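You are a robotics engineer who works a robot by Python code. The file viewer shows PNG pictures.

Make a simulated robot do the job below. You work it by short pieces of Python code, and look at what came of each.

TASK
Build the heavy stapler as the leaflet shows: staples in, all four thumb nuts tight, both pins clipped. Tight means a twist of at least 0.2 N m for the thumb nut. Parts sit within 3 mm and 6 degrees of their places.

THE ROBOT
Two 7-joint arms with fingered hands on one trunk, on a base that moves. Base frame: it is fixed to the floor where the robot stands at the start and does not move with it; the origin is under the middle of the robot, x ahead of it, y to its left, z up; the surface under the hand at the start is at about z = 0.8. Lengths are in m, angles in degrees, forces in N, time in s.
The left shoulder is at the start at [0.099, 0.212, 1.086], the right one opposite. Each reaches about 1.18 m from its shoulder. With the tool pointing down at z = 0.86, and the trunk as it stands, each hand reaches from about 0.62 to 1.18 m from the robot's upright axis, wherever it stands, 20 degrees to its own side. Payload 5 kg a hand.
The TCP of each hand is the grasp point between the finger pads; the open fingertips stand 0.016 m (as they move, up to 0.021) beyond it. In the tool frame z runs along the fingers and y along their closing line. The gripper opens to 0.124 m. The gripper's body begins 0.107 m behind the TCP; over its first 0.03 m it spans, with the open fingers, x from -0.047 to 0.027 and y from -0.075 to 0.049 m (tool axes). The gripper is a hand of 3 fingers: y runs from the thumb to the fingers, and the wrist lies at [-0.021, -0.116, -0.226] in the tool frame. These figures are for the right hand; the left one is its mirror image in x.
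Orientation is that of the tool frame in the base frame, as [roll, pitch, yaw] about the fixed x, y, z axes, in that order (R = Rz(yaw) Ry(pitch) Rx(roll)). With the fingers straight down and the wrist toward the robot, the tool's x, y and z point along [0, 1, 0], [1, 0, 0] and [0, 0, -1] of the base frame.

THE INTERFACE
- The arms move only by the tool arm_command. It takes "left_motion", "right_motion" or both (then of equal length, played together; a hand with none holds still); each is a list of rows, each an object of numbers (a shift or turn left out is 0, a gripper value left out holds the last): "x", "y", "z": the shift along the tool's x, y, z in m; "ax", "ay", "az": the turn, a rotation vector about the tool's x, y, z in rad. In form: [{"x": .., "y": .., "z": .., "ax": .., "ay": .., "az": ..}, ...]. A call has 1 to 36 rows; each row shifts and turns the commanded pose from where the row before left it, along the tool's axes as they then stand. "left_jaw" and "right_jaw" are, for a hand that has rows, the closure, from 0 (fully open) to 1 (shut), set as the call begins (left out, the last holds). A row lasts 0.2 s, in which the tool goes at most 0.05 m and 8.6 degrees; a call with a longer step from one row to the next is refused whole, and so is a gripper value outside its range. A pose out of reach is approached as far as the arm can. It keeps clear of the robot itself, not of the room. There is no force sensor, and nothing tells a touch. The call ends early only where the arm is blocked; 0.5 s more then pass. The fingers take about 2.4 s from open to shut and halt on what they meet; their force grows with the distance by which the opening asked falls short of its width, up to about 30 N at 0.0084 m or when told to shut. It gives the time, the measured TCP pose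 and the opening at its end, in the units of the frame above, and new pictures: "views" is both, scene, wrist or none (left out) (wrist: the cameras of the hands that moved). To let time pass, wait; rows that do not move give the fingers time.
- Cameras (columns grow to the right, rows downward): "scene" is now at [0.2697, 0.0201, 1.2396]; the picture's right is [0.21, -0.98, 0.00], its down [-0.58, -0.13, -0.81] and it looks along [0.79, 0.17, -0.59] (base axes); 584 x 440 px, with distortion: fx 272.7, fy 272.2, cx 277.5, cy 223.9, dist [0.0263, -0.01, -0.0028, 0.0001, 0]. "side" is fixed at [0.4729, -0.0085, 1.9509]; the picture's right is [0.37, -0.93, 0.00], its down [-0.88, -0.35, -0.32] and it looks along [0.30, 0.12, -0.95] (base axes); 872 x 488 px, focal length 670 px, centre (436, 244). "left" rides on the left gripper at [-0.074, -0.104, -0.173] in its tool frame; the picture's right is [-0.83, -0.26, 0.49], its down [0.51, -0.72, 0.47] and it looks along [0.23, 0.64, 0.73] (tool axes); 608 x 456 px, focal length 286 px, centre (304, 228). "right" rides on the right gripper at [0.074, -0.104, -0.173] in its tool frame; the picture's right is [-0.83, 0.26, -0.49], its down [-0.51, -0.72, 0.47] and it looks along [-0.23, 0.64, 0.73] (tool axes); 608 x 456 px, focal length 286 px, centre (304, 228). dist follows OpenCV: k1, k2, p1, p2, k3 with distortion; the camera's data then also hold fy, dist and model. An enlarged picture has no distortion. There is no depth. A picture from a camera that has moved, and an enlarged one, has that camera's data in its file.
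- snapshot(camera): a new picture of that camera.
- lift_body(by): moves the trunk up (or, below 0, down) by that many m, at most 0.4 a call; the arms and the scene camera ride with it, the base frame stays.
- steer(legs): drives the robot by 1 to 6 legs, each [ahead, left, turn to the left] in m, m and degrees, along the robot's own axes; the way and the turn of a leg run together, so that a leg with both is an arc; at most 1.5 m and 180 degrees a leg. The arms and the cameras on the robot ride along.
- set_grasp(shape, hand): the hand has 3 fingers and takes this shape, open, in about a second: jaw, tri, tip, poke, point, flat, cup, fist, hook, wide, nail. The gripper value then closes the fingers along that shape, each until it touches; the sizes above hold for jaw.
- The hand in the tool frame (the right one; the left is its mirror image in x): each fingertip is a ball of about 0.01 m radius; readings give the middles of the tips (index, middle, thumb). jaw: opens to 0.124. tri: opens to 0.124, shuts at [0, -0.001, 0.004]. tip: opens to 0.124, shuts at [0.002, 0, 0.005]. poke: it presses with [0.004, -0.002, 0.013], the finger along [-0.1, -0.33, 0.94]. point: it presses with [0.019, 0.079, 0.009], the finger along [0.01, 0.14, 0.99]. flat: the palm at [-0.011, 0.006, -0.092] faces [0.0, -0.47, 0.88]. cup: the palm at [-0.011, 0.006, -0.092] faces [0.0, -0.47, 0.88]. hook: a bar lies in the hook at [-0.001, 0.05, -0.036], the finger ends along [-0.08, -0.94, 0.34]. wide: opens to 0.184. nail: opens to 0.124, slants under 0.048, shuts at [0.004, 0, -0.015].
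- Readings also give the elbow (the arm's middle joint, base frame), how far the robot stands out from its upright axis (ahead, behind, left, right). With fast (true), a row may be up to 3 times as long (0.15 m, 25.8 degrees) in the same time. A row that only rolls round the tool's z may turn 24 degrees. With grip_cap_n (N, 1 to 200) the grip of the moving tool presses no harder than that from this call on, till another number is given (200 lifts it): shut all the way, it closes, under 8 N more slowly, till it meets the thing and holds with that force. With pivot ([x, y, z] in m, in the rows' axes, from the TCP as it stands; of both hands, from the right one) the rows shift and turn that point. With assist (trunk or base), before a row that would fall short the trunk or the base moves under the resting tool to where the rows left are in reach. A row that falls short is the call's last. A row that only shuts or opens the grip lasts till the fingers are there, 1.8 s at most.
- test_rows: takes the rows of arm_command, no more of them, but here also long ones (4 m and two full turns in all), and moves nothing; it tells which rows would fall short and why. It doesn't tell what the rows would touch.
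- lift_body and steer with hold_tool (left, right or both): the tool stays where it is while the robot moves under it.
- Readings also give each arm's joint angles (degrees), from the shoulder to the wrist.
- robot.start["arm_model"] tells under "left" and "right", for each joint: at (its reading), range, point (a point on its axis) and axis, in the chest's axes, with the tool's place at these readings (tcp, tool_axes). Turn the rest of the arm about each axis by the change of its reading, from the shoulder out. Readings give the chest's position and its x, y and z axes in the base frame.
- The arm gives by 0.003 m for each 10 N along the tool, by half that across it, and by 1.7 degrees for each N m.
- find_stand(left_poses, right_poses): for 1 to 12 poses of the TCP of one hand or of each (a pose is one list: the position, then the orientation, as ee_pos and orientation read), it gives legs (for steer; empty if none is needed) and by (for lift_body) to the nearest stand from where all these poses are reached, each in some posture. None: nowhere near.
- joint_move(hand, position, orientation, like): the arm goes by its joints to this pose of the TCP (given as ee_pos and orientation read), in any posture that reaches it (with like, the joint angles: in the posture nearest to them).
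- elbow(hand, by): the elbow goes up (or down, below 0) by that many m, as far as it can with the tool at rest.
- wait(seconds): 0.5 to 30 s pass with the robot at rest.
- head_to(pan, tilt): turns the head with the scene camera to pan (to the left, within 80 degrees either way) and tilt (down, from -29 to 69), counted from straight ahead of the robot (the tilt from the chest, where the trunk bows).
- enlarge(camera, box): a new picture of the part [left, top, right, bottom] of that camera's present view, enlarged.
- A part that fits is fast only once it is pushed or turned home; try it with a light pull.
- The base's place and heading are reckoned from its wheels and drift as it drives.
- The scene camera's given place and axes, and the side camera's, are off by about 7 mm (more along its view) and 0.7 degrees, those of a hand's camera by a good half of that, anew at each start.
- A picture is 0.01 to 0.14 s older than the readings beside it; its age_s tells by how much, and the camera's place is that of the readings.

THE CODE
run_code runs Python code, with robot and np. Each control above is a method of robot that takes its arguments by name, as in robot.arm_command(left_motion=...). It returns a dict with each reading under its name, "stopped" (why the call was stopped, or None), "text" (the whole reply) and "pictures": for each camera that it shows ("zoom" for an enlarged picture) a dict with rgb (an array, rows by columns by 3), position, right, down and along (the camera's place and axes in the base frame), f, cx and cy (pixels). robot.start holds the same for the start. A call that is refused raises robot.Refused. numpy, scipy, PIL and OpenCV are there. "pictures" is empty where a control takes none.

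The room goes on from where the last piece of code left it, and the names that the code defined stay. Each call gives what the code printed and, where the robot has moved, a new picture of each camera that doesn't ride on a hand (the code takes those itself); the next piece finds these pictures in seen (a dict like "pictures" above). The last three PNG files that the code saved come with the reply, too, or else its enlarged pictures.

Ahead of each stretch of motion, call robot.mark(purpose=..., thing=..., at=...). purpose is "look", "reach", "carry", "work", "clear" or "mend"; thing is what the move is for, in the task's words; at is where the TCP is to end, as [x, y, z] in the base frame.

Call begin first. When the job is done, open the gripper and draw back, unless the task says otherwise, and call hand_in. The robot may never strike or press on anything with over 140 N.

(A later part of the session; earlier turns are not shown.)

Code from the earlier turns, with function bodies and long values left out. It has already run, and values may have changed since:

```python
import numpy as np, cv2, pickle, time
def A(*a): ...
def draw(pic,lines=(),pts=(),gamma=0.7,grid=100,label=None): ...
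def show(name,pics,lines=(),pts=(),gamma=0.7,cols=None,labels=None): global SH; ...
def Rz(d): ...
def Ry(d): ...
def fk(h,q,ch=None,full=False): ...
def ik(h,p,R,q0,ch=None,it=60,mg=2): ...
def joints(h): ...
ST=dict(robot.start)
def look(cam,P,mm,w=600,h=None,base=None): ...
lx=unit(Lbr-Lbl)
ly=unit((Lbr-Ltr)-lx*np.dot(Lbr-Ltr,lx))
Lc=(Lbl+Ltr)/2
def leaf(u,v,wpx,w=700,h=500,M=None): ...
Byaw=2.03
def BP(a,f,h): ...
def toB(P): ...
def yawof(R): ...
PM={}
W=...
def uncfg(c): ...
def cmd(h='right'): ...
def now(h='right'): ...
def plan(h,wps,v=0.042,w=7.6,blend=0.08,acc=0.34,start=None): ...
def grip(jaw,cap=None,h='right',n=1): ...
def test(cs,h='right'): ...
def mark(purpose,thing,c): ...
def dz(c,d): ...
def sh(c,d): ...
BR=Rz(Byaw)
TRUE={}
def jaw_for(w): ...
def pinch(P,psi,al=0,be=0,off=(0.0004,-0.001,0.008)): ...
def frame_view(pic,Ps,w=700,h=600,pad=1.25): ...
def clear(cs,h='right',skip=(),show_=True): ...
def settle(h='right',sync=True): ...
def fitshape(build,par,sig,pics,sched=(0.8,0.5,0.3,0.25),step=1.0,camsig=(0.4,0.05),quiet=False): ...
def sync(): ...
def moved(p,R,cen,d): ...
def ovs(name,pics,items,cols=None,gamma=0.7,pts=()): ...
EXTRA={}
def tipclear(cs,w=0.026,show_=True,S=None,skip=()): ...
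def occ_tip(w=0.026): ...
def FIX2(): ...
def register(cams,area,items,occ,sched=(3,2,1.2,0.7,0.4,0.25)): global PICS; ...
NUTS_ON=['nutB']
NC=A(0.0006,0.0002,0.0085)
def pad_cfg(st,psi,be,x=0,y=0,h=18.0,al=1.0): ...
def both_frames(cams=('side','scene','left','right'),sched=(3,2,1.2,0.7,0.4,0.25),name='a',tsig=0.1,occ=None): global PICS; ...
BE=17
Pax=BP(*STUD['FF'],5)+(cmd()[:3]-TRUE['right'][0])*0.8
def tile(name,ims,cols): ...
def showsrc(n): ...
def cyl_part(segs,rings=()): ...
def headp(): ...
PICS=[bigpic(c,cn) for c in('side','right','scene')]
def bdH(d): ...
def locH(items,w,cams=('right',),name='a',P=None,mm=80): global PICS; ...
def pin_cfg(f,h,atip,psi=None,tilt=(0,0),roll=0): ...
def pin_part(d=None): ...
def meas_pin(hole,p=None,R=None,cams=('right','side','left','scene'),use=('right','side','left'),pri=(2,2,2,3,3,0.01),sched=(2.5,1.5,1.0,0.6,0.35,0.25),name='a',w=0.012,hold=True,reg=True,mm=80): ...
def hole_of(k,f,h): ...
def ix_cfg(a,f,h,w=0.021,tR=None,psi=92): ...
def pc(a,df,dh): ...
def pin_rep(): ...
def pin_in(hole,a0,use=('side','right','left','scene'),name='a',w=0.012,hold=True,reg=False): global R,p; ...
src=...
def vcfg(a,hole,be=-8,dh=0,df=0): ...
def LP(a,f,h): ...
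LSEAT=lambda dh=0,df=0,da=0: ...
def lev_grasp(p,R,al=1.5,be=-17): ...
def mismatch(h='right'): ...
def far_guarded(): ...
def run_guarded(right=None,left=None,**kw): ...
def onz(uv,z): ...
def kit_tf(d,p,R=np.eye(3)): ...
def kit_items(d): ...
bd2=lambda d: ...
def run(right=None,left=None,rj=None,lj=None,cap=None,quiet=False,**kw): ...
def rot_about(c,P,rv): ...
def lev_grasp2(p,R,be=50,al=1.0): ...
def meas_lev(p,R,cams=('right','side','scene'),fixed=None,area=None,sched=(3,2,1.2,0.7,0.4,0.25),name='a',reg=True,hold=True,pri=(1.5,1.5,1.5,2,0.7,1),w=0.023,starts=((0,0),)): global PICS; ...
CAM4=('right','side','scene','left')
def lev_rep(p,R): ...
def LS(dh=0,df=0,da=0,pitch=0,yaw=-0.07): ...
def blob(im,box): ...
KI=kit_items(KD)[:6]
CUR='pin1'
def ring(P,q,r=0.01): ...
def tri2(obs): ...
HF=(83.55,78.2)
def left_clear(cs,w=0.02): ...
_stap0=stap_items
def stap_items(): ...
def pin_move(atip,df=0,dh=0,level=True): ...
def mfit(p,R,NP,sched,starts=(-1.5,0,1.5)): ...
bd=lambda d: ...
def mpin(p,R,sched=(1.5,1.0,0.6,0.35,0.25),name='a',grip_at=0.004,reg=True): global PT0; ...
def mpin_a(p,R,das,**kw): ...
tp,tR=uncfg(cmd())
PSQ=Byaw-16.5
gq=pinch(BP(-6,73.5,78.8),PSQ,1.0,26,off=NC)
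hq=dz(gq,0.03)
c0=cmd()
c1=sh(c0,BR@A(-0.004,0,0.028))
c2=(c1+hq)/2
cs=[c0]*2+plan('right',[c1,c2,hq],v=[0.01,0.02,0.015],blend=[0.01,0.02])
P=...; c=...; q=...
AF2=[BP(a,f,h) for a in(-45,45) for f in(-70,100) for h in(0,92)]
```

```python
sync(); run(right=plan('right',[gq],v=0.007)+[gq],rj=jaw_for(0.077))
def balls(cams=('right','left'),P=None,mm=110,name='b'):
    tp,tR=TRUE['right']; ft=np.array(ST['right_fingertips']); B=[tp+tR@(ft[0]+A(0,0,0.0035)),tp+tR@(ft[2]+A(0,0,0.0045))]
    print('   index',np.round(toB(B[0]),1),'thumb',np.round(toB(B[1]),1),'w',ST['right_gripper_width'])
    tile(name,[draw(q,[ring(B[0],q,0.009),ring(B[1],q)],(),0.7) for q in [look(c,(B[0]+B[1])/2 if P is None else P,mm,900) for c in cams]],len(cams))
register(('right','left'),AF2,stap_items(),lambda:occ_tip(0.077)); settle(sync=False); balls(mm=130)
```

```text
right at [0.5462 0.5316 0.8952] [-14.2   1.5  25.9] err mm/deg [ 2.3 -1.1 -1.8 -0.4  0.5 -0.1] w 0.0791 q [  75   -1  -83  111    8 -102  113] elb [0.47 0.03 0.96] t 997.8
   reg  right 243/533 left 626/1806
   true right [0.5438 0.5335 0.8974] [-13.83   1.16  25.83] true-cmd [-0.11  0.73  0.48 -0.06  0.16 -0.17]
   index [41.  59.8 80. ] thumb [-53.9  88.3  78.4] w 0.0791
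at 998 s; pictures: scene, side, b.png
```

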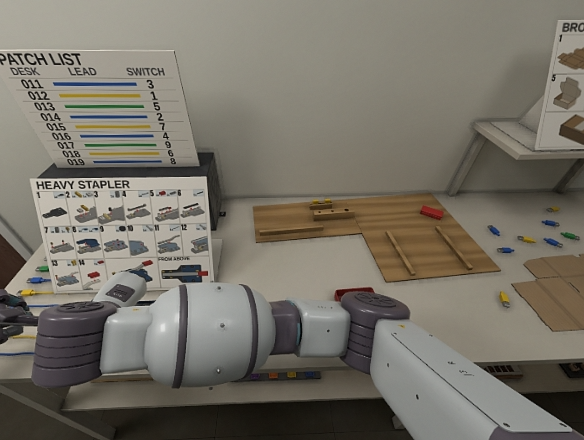

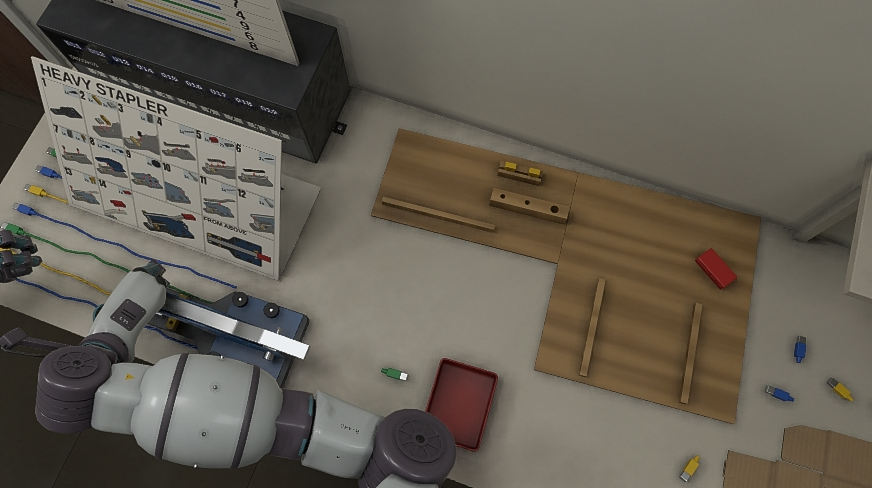

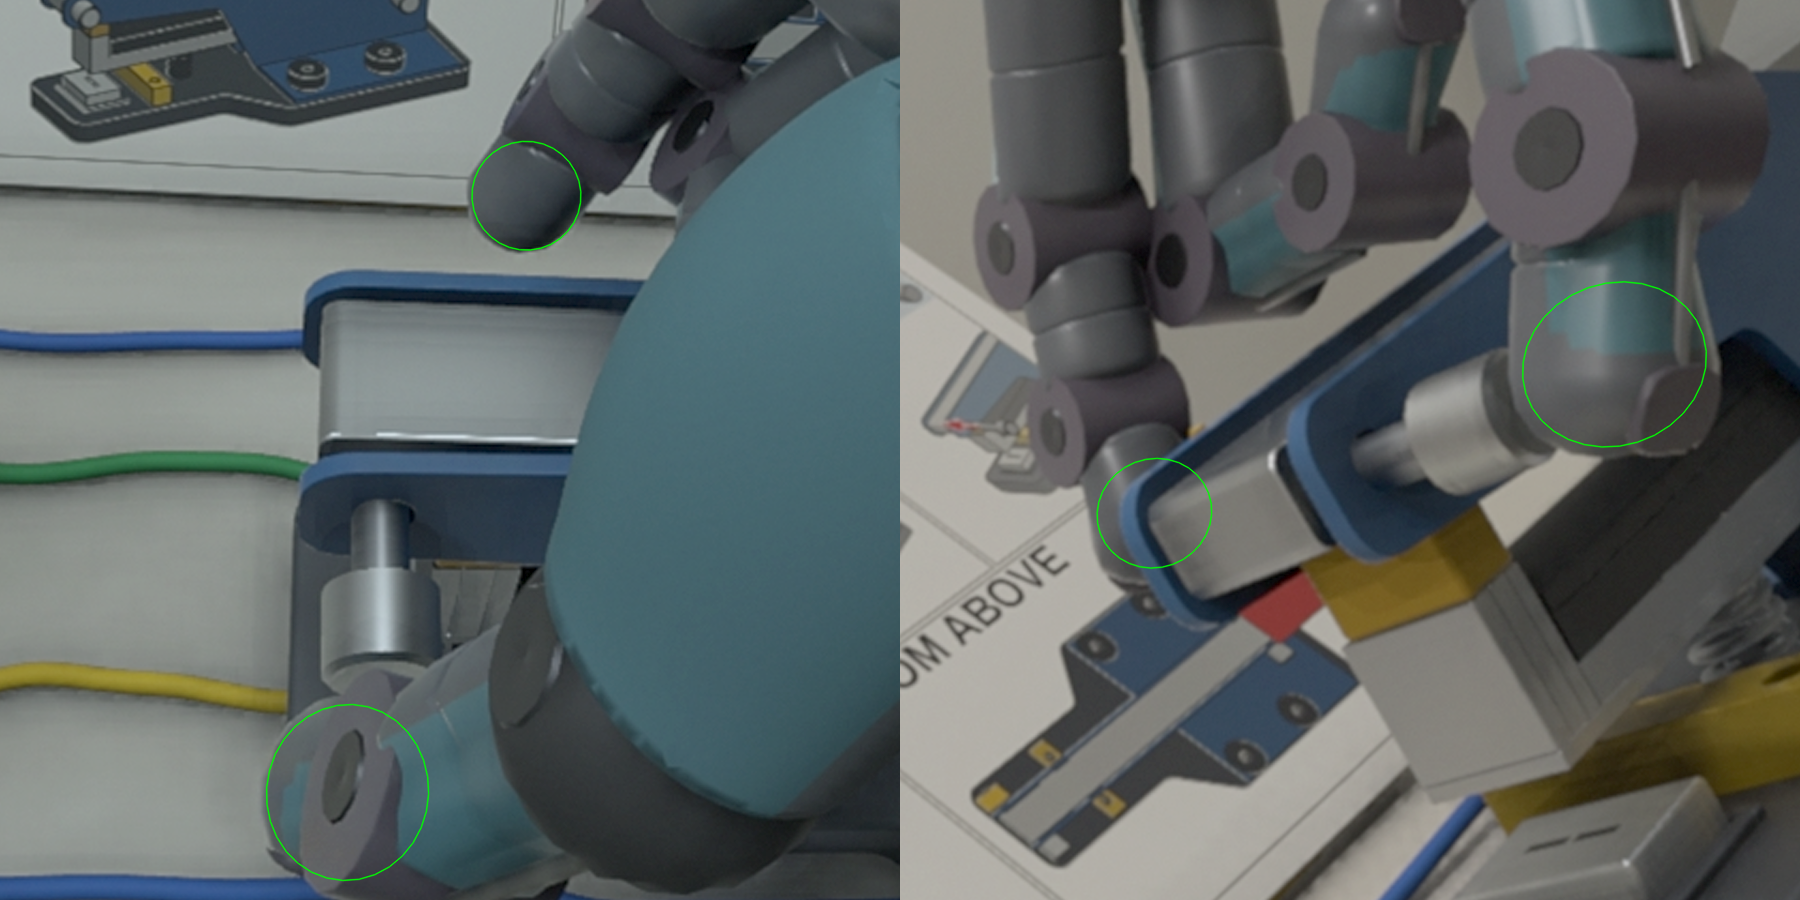

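```python
c=sh(cmd(),BR@A(0.0005,-0.0015,-0.0003)); mark('work','front pin',c); run(right=[c,c],quiet=True); grip(jaw_for(0.040),cap=6,n=4)
register(('right','left'),AF2,stap_items(),lambda:occ_tip(0.048)); settle(sync=False); balls(mm=110)
```

```text
right at [0.5469 0.5319 0.8961] [-14.1   1.5  25.9] err mm/deg [ 2.5  0.6 -0.6 -0.3  0.5 -0.1] w 0.0433 q [  75   -1  -83  112    8 -102  113] elb [0.47 0.03 0.97] t 1004.2
   tips [[1.8, 30.7, 5.7], [-12.9, -3.0, -70.9], [0.1, -33.7, 3.4]]
   reg  right 205/489 left 622/1822
   true right [0.5451 0.5302 0.8966] [-14.02   1.48  26.28] true-cmd [ 0.63 -1.12 -0.03 -0.24  0.48  0.28]
   index [24.8 63.4 79.2] thumb [-37.5  79.9  77.9] w 0.0433
at 1004 s; pictures: scene, side, b.png
```

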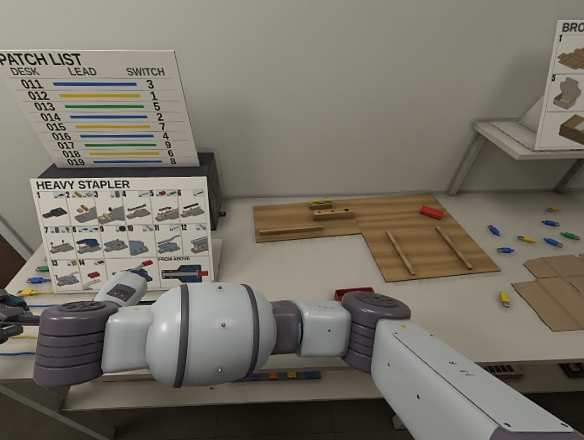

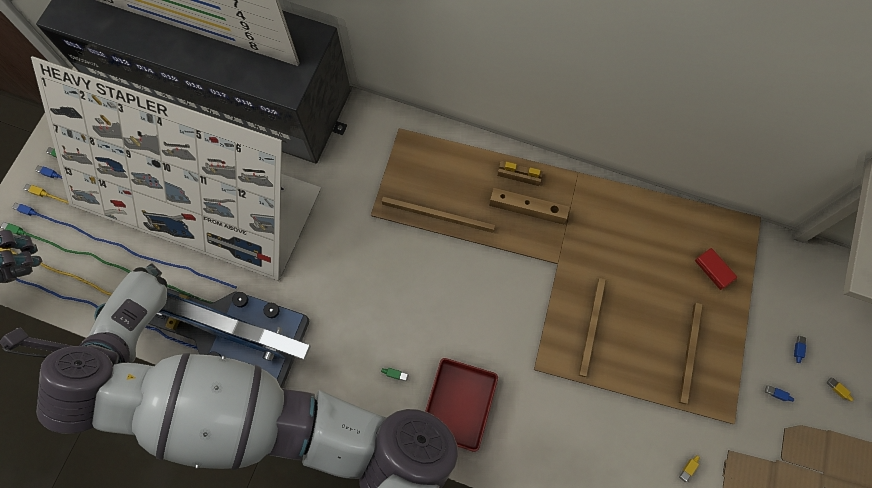

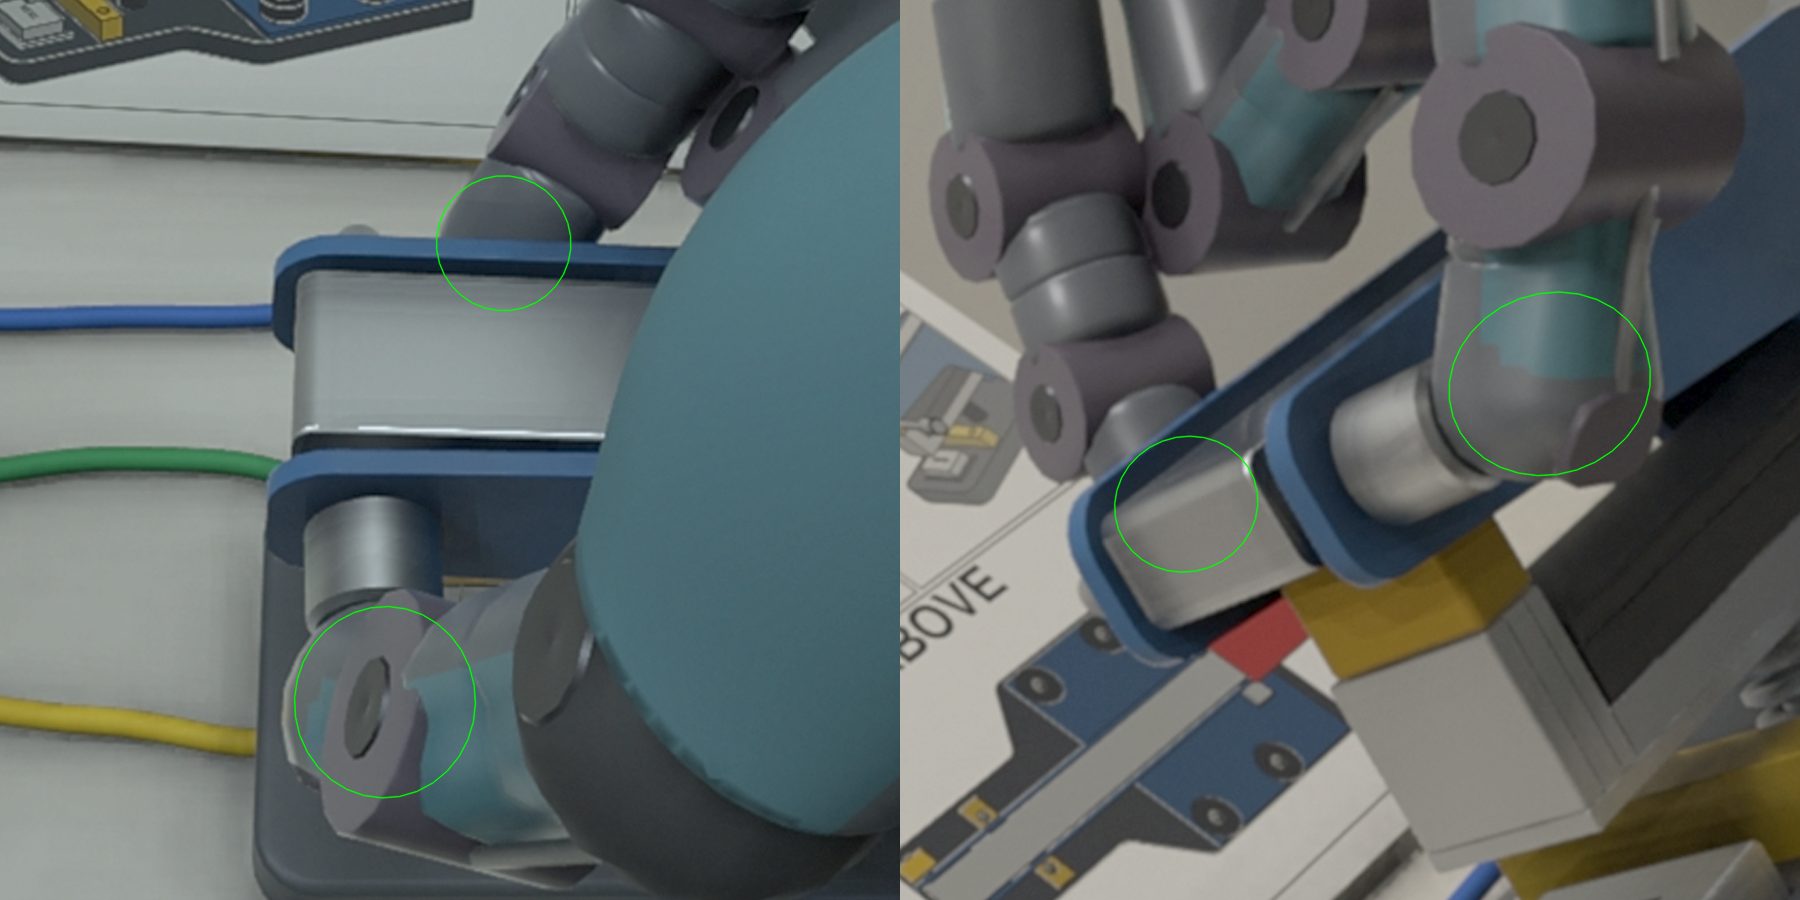

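```python
grip(1.0,cap=200,n=4)
register(('right','left'),AF2,_stap0()[2:] if False else stap_items(),lambda:occ_tip(0.04)); settle(sync=False); balls(mm=110)
```

```text
right at [0.5468 0.532  0.896 ] [-13.7   1.4  25.9] err mm/deg [ 2.4  0.7 -0.7  0.1  0.4 -0.1] w 0.0386 q [  75    0  -83  112    8 -101  113] elb [0.47 0.03 0.97] t 1010.0
   tips [[0.8, 28.9, 5.5], [-13.4, -2.3, -70.5], [-0.4, -31.6, 3.3]]
   reg  right 179/427 left 606/1826
   true right [0.5451 0.5303 0.8963] [-13.51   1.18  26.19] true-cmd [ 0.7  -1.05 -0.38  0.27  0.18  0.19]
   index [22.8 63.3 78.4] thumb [-35.7  78.7  77.7] w 0.0386
at 1020 s; pictures: scene, side, b.png
```

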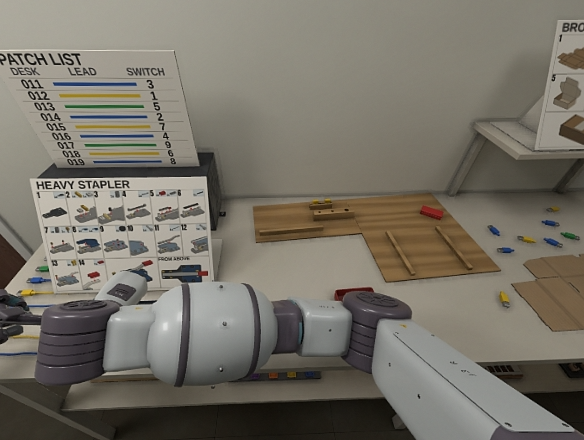

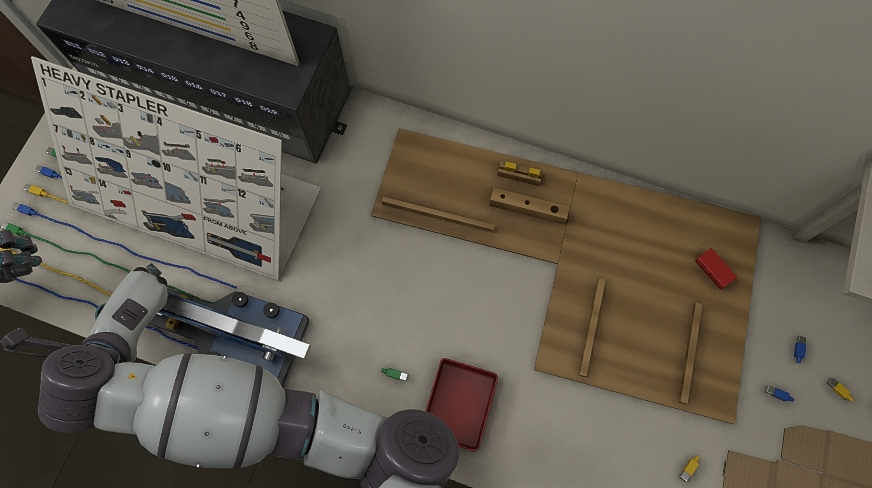

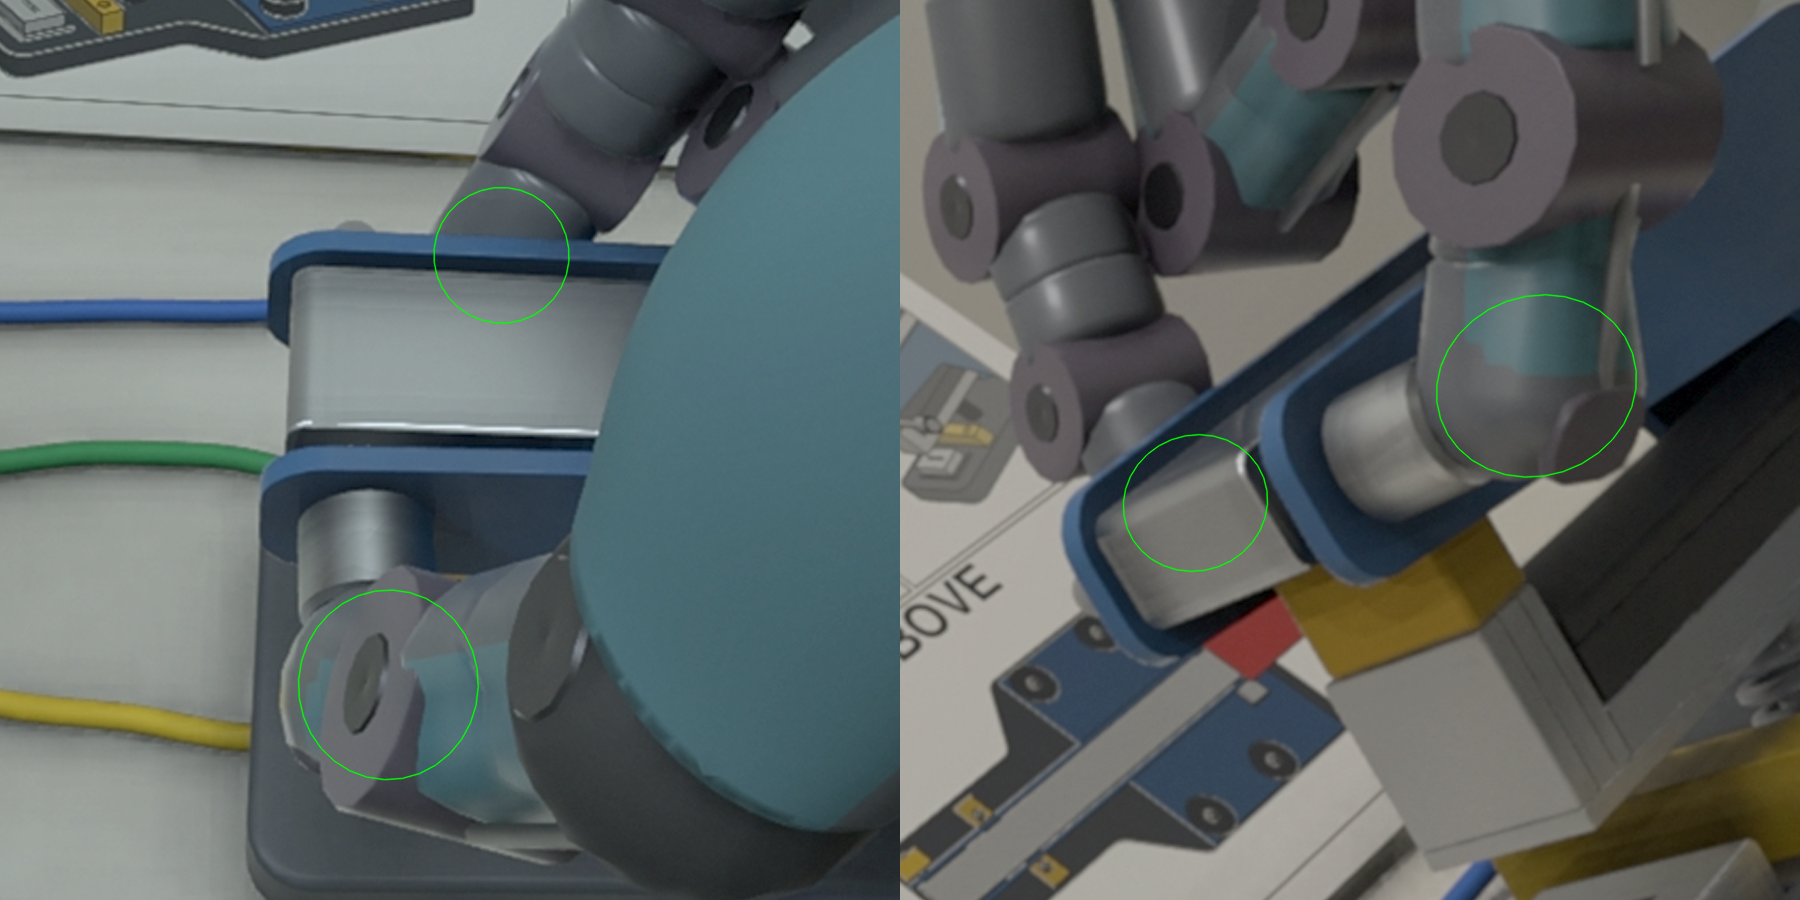

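```python
TR=TRUE['right']; occ_tip(0.04)
both_frames(cams=('side','left'),name=None); TRUE['right']=TR
K1=KI[3][1]; K2=KI[4][1]
show('a',[look('scene',(K1+K2)/2-A(0,0,0.01),100,1000,700),look('side',(K1+K2)/2-A(0,0,0.01),100,1000,700)])
tile('b',[leaf(215,790,110,700,700),leaf(145,880,200,700,700)],2)
show('c',[look('right',A(0.0,0,0)+Lc+lx*(215-700)*0.43/1400+ly*(770-500)*0.43/1400,45,800),look('right',Lc+lx*(145-700)*0.43/1400+ly*(870-500)*0.43/1400,75,800)])
```

```text
n 2456 inl 0.67 {'xN': '-0.18~0.08', 'yN': '0.37~0.09', 'zN': '-0.09~0.07', 'tN': '0.03~0.05', 'rN': '0.32~0.03', 'xF': '0.98~0.08', 'yF': '0.30~0.09', 'zF': '-0.00~0.07', 'tF': '-0.02~0.06', 'rF': '-0.10~0.06'}
  cams [[-0.03, 0.02, -0.01, -0.0, -0.0, -0.0], [-0.33, 0.14, 0.47, -0.0, 0.07, -0.03]]
   hole -65 [-0.32  0.15 -0.07]
   hole -123 [ 0.    0.15 -0.07]
   heel [-12.45 -49.52  -0.09] [ -11.76 -174.52   -0.09] nose [-13.15  83.47  77.92]
   hole -65 [1.04 0.18 0.01]
   hole -123 [0.94 0.18 0.01]
   heel [ 13.42 -49.65  -0.  ] [  13.2  -174.65   -0.  ] nose [13.63 83.35 78.  ]
at 1036 s; pictures: a.png, b.png, c.png
```

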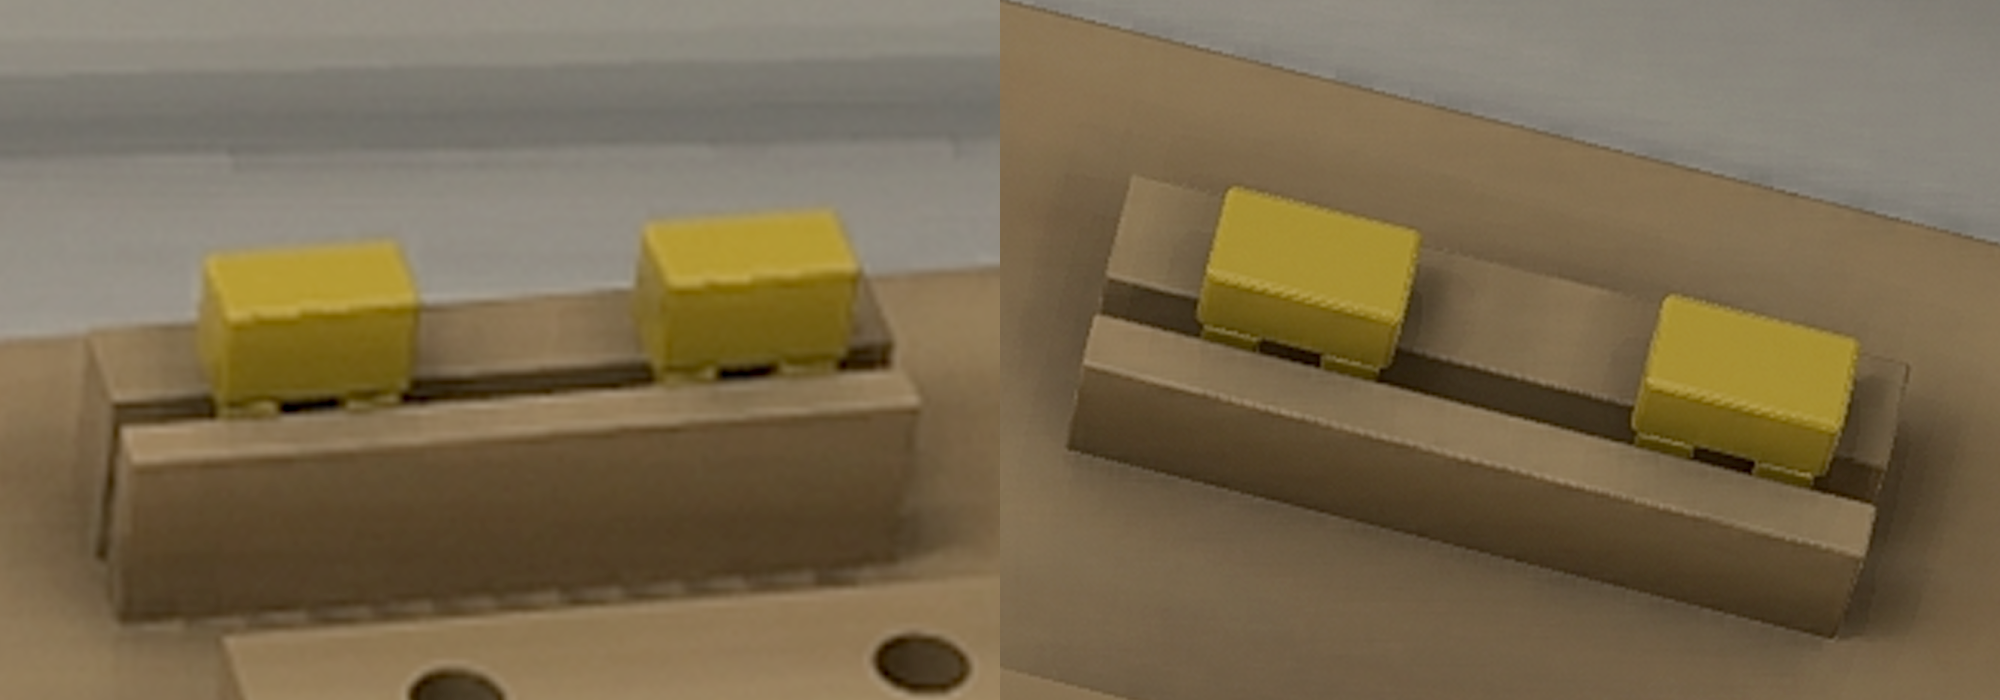

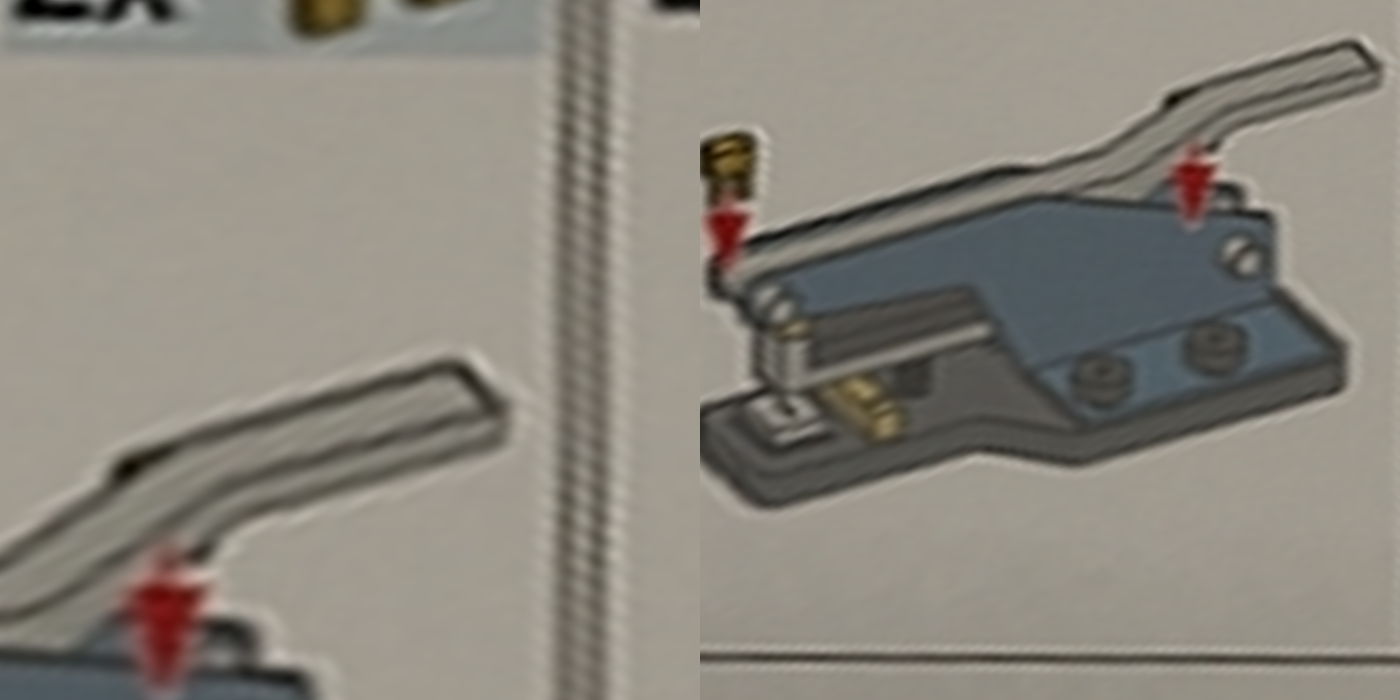

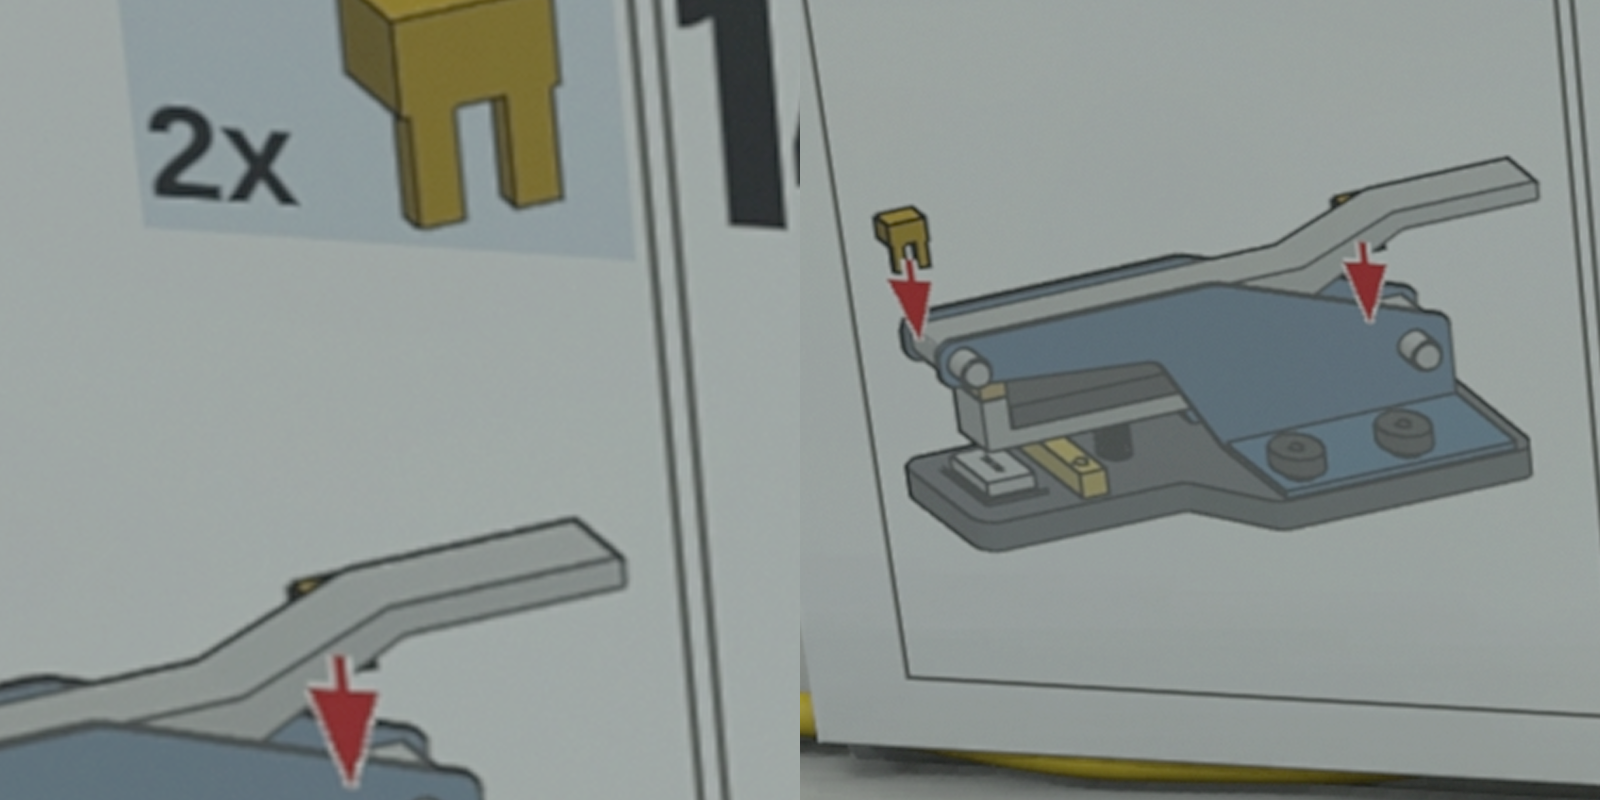

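```python
print(W['frameN'][0],W['frameF'][0])
def nose_fit(cams=('right','left'),name='a',w=0.04,FN=None,FF=None,mm=70):
    FN=FN or W['frameN']; FF=FF or W['frameF']; occ_tip(w)
    NP=[look(c,BP(0,72,80),mm,900) for c in cams]; fx=FIX2()
    pn,pf=fx[0][0],fx[1][0]
    def sw(T_,d,k): 
        o=BP(k*54,-94,0); Q=Rz(-np.degrees(d/177.)); return o+Q@(T_[0]-o),Q@T_[1]
    def bd(d):
        return [(pn,*sw(FN,d['n'],-1)),(pf,*sw(FF,d['f'],1)),(PM['lever'],*moved(*W['lever'],(0,-93.4,0),dict(x=0,y=0,z=0,rx=0,ry=0,rz=-np.degrees(d['l']/173.))))]+[it for it in fx[2:]]
    cs={'right':(1.0,0.1),'side':(0.1,0.005),'scene':(0.5,0.05),'left':(0.7,0.05)}
    o,ad=fitshape(bd,dict(n=0.,f=0.,l=0.),dict(n=1,f=1,l=1),NP,sched=(1.2,0.7,0.4,0.25,0.2),step=0.5,camsig=[cs[c] for c in cams])
    for q,a in zip(NP,ad): q.adj=a
    it=bd(o); an=toB(it[0][1]+it[0][2]@A(-12.2,83,78)*1e-3)[0]; af=toB(it[1][1]+it[1][2]@A(12.2,83,78)*1e-3)[0]
    print('   inner faces %.2f %.2f outer width %.2f'%(an,af,af-an+6),'lever',np.round(toB(it[2][1]+it[2][2]@A(0,80.2,8.1)*1e-3),2))
    if name: ovs(name,NP,it,cols=len(NP))
    return it
it=nose_fit()
```

```text
[0.5541 0.4642 0.8107] [0.556  0.4641 0.8108]
  n 1871 inl 0.73 {'n': '-0.11~0.12', 'f': '0.38~0.14', 'l': '-0.56~0.12'}
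  cams [[-0.35, -0.06, 0.76, -0.01, -0.01, -0.08], [0.24, 0.05, 0.41, 0.01, -0.0, 0.0]]
   inner faces -13.26 14.01 outer width 33.27 lever [ 2.41 83.47 78.28]
at 1040 s; pictures: a.png
```

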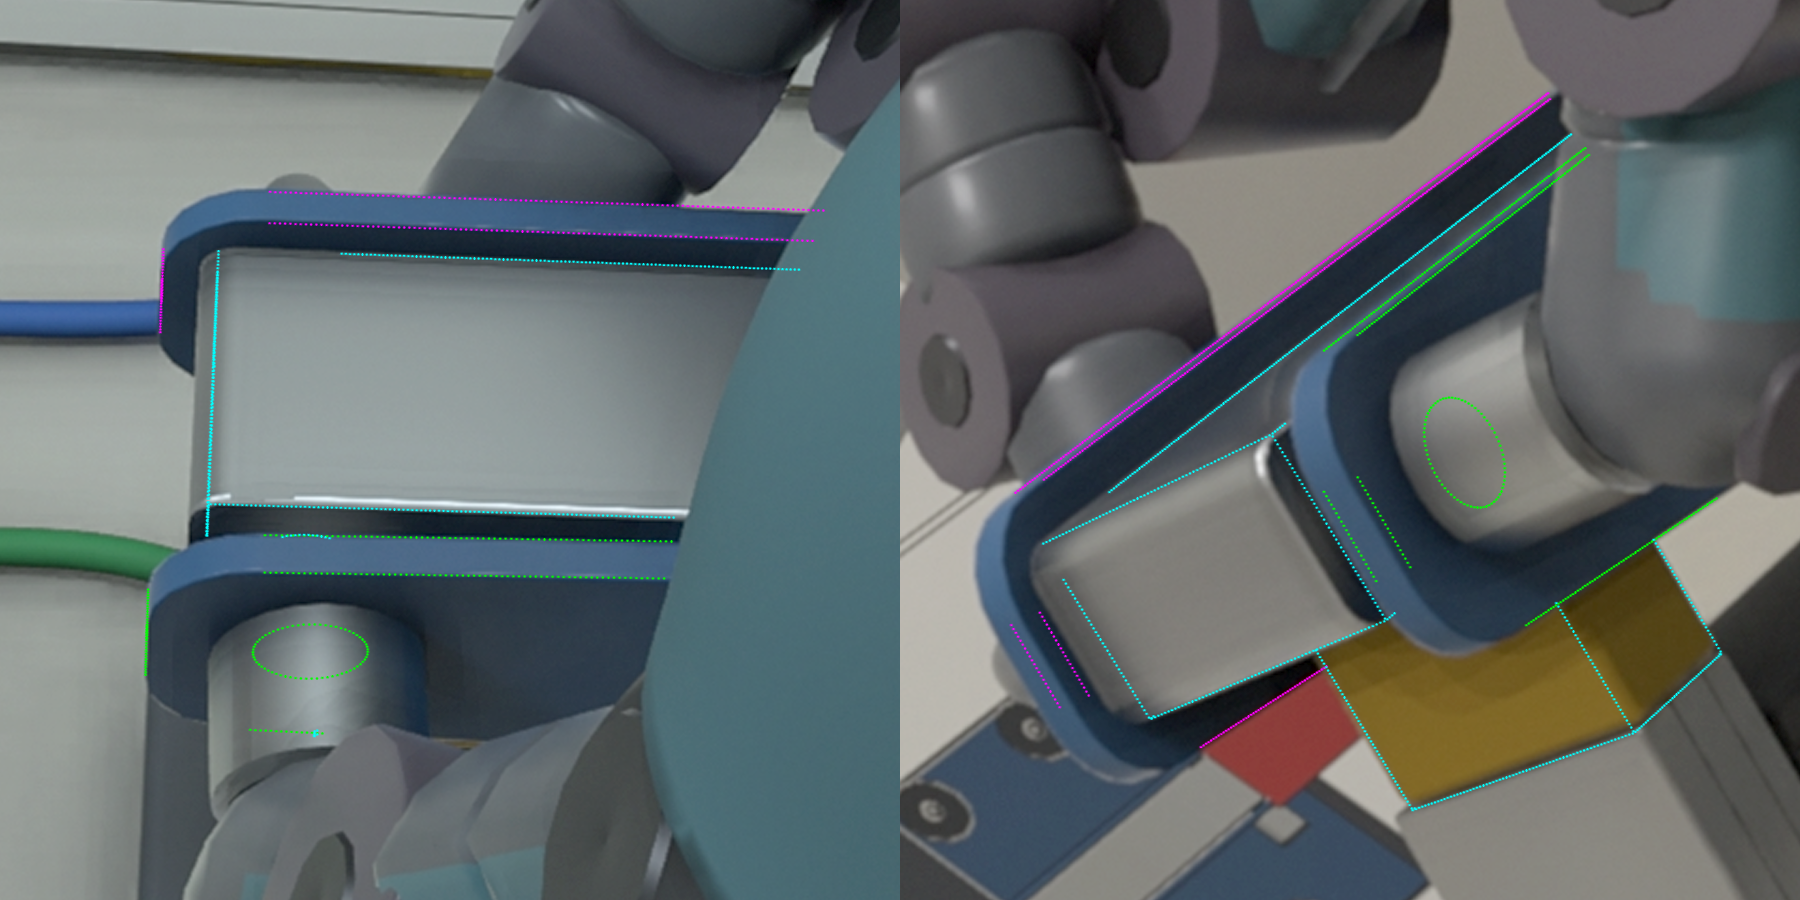

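```python
import linecache
def findsrc(name):
    f=globals()[name]; fn=f.__code__.co_filename
    if fn in linecache.cache:
        L=linecache.cache[fn][2]; i=f.__code__.co_firstlineno-1; j=i+1
        while j<len(L) and (L[j].startswith((' ','\t')) or not L[j].strip()): j+=1
        return ''.join(L[i:j])
    i=src.rfind('def '+name+'('); j=src.find('\ndef ',i+5); return src[i:j] if i>=0 else name+' ?'
for n in('regrip','arc','pad_cfg','meas_nut','jaw_for','plan','mark'): print(findsrc(n))
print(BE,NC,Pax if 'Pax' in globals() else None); print({k:(np.round(toB(W[k][0]),2),round(yawof(BR.T@W[k][1])%30,1)) for k in NUTS_ON})
```

```text
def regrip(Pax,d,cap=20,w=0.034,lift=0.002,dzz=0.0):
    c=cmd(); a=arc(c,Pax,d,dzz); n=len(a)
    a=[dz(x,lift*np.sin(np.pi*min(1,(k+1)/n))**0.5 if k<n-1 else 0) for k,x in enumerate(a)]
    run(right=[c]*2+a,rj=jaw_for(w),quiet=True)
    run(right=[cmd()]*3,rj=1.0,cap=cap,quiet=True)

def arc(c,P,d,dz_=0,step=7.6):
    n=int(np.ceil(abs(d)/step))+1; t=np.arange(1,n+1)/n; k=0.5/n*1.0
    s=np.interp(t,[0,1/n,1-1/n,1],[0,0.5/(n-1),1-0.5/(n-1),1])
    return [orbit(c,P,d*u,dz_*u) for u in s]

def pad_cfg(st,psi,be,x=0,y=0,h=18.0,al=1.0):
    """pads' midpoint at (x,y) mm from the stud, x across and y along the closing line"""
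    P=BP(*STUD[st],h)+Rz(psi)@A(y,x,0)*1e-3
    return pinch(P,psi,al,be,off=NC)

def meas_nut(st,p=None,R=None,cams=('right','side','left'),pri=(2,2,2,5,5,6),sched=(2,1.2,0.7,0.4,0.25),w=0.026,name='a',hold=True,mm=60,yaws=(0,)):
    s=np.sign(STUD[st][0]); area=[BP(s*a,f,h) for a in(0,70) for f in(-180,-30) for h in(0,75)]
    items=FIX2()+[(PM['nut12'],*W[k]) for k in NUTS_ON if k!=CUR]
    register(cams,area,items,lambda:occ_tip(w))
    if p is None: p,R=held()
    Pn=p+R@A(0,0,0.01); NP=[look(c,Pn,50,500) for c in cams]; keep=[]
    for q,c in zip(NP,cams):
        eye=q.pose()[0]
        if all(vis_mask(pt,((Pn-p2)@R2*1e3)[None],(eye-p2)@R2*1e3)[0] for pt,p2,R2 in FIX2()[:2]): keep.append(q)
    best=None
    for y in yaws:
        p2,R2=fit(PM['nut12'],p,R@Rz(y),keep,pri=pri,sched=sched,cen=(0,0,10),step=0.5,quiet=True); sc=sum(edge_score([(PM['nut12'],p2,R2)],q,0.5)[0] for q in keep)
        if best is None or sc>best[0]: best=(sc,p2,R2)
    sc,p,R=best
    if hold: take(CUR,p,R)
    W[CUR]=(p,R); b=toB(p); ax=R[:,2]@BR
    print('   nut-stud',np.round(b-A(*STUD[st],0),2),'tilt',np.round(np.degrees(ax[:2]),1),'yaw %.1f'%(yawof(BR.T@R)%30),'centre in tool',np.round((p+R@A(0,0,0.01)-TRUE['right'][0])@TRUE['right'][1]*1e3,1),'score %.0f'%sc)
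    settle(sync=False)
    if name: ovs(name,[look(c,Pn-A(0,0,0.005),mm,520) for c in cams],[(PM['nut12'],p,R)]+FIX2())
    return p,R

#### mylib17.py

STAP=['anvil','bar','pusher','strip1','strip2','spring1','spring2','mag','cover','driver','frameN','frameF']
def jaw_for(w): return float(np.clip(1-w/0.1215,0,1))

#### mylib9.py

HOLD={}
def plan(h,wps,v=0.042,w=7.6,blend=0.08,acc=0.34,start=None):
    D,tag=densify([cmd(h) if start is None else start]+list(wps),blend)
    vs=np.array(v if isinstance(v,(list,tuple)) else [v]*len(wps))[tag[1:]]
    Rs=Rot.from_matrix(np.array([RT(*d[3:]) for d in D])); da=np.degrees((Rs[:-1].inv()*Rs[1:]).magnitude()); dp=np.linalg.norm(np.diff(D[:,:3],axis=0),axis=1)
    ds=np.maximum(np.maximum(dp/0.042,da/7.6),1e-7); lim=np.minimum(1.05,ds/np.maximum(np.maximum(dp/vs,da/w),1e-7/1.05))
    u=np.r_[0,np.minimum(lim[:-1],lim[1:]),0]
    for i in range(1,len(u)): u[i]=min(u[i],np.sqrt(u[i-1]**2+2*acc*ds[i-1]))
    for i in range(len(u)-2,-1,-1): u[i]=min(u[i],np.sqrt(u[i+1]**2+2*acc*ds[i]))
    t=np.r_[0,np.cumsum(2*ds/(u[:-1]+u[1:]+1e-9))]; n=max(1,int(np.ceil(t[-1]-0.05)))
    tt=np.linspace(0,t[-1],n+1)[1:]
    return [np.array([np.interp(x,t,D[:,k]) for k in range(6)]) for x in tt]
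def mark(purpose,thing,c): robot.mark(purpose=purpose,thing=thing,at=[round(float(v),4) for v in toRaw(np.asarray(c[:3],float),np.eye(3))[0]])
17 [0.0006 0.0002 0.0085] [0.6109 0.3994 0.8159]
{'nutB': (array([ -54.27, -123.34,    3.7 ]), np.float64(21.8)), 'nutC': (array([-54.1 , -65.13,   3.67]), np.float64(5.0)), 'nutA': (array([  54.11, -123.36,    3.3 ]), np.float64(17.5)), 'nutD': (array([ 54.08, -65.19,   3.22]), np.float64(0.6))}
at 1040 s; pictures: none, as the robot has not moved
```

```python
print(findsrc('hard_stroke')); print(findsrc('mq')[:200]); print(findsrc('orbit'))
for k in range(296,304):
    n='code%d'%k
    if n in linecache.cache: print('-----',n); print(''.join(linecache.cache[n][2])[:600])
EXTRA['pin1']=(BP(0,83,78),BR,A(0.029,0.008,0.008)); EXTRA['handle']=(BP(0,-170,92),BR,A(0.012,0.062,0.014)); EXTRA['pin2']=(BP(0,-155,35),BR,A(0.029,0.008,0.008))
for ps in(58,70,90,108):
    g=pad_cfg('FF',ps,BE,0,0,h=17); b=tipclear([g],0.034,show_=False,skip=('nutD',)); print(ps,{k:v[:2] for k,v in b.items() if v[0]<20},end=''); clear([g],skip=('magazine','frameFseat','frameNseat'))
```

```text
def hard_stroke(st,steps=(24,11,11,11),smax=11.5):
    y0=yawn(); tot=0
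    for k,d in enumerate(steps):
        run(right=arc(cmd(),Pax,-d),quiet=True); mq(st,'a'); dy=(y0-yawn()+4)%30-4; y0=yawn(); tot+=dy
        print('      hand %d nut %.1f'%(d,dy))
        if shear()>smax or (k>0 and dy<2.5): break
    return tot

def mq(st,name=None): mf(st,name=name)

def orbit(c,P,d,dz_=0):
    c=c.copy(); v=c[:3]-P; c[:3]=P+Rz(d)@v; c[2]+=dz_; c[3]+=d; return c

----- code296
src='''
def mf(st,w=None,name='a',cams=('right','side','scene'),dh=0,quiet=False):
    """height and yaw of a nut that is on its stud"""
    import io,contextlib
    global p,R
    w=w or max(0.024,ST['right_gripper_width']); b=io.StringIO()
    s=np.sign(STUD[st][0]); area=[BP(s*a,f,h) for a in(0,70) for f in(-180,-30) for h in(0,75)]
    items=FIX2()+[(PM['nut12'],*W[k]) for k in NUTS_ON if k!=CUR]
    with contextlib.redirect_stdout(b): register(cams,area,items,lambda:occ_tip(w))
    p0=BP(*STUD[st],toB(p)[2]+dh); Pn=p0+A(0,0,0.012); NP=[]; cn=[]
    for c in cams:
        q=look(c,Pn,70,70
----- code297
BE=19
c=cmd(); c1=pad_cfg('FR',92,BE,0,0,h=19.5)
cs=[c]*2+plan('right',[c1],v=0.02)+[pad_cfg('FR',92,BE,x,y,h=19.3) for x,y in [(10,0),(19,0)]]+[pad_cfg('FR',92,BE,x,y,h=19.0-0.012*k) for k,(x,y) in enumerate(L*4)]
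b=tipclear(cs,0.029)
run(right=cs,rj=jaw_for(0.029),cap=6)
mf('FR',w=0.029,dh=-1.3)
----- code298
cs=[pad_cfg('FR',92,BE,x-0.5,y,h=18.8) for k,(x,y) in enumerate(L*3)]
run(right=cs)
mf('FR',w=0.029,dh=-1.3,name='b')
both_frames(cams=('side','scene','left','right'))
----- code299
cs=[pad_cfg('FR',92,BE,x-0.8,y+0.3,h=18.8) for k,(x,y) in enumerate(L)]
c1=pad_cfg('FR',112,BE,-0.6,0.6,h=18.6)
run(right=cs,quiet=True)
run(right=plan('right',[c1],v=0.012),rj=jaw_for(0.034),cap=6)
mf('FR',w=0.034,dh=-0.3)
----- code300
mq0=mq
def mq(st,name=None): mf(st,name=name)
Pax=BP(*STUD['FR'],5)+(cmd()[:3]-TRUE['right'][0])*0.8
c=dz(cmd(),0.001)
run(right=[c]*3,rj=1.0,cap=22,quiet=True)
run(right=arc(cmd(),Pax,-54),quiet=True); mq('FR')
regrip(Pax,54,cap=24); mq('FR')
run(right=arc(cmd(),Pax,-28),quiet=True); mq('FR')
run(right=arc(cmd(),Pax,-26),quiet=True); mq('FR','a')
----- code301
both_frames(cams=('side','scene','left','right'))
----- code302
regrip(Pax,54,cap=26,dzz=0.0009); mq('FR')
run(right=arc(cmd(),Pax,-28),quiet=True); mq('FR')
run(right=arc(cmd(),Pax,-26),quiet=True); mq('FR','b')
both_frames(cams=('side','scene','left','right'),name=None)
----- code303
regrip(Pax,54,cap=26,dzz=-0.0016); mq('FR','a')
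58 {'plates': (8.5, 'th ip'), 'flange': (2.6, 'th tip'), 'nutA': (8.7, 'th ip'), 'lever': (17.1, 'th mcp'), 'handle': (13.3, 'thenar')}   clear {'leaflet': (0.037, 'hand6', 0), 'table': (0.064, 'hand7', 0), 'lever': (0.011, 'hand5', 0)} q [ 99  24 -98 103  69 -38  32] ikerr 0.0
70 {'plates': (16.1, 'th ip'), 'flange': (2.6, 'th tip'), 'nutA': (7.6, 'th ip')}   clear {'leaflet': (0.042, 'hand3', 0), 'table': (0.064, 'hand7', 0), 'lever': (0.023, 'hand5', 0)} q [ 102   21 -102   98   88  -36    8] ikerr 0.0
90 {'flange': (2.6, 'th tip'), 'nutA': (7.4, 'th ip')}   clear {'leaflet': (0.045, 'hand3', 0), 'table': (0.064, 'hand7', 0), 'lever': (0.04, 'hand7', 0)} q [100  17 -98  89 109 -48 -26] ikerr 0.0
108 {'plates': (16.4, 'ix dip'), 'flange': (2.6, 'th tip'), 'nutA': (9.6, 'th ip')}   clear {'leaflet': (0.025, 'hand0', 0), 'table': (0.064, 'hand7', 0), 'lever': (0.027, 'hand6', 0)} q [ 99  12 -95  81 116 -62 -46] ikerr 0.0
at 1040 s; pictures: none, as the robot has not moved
```

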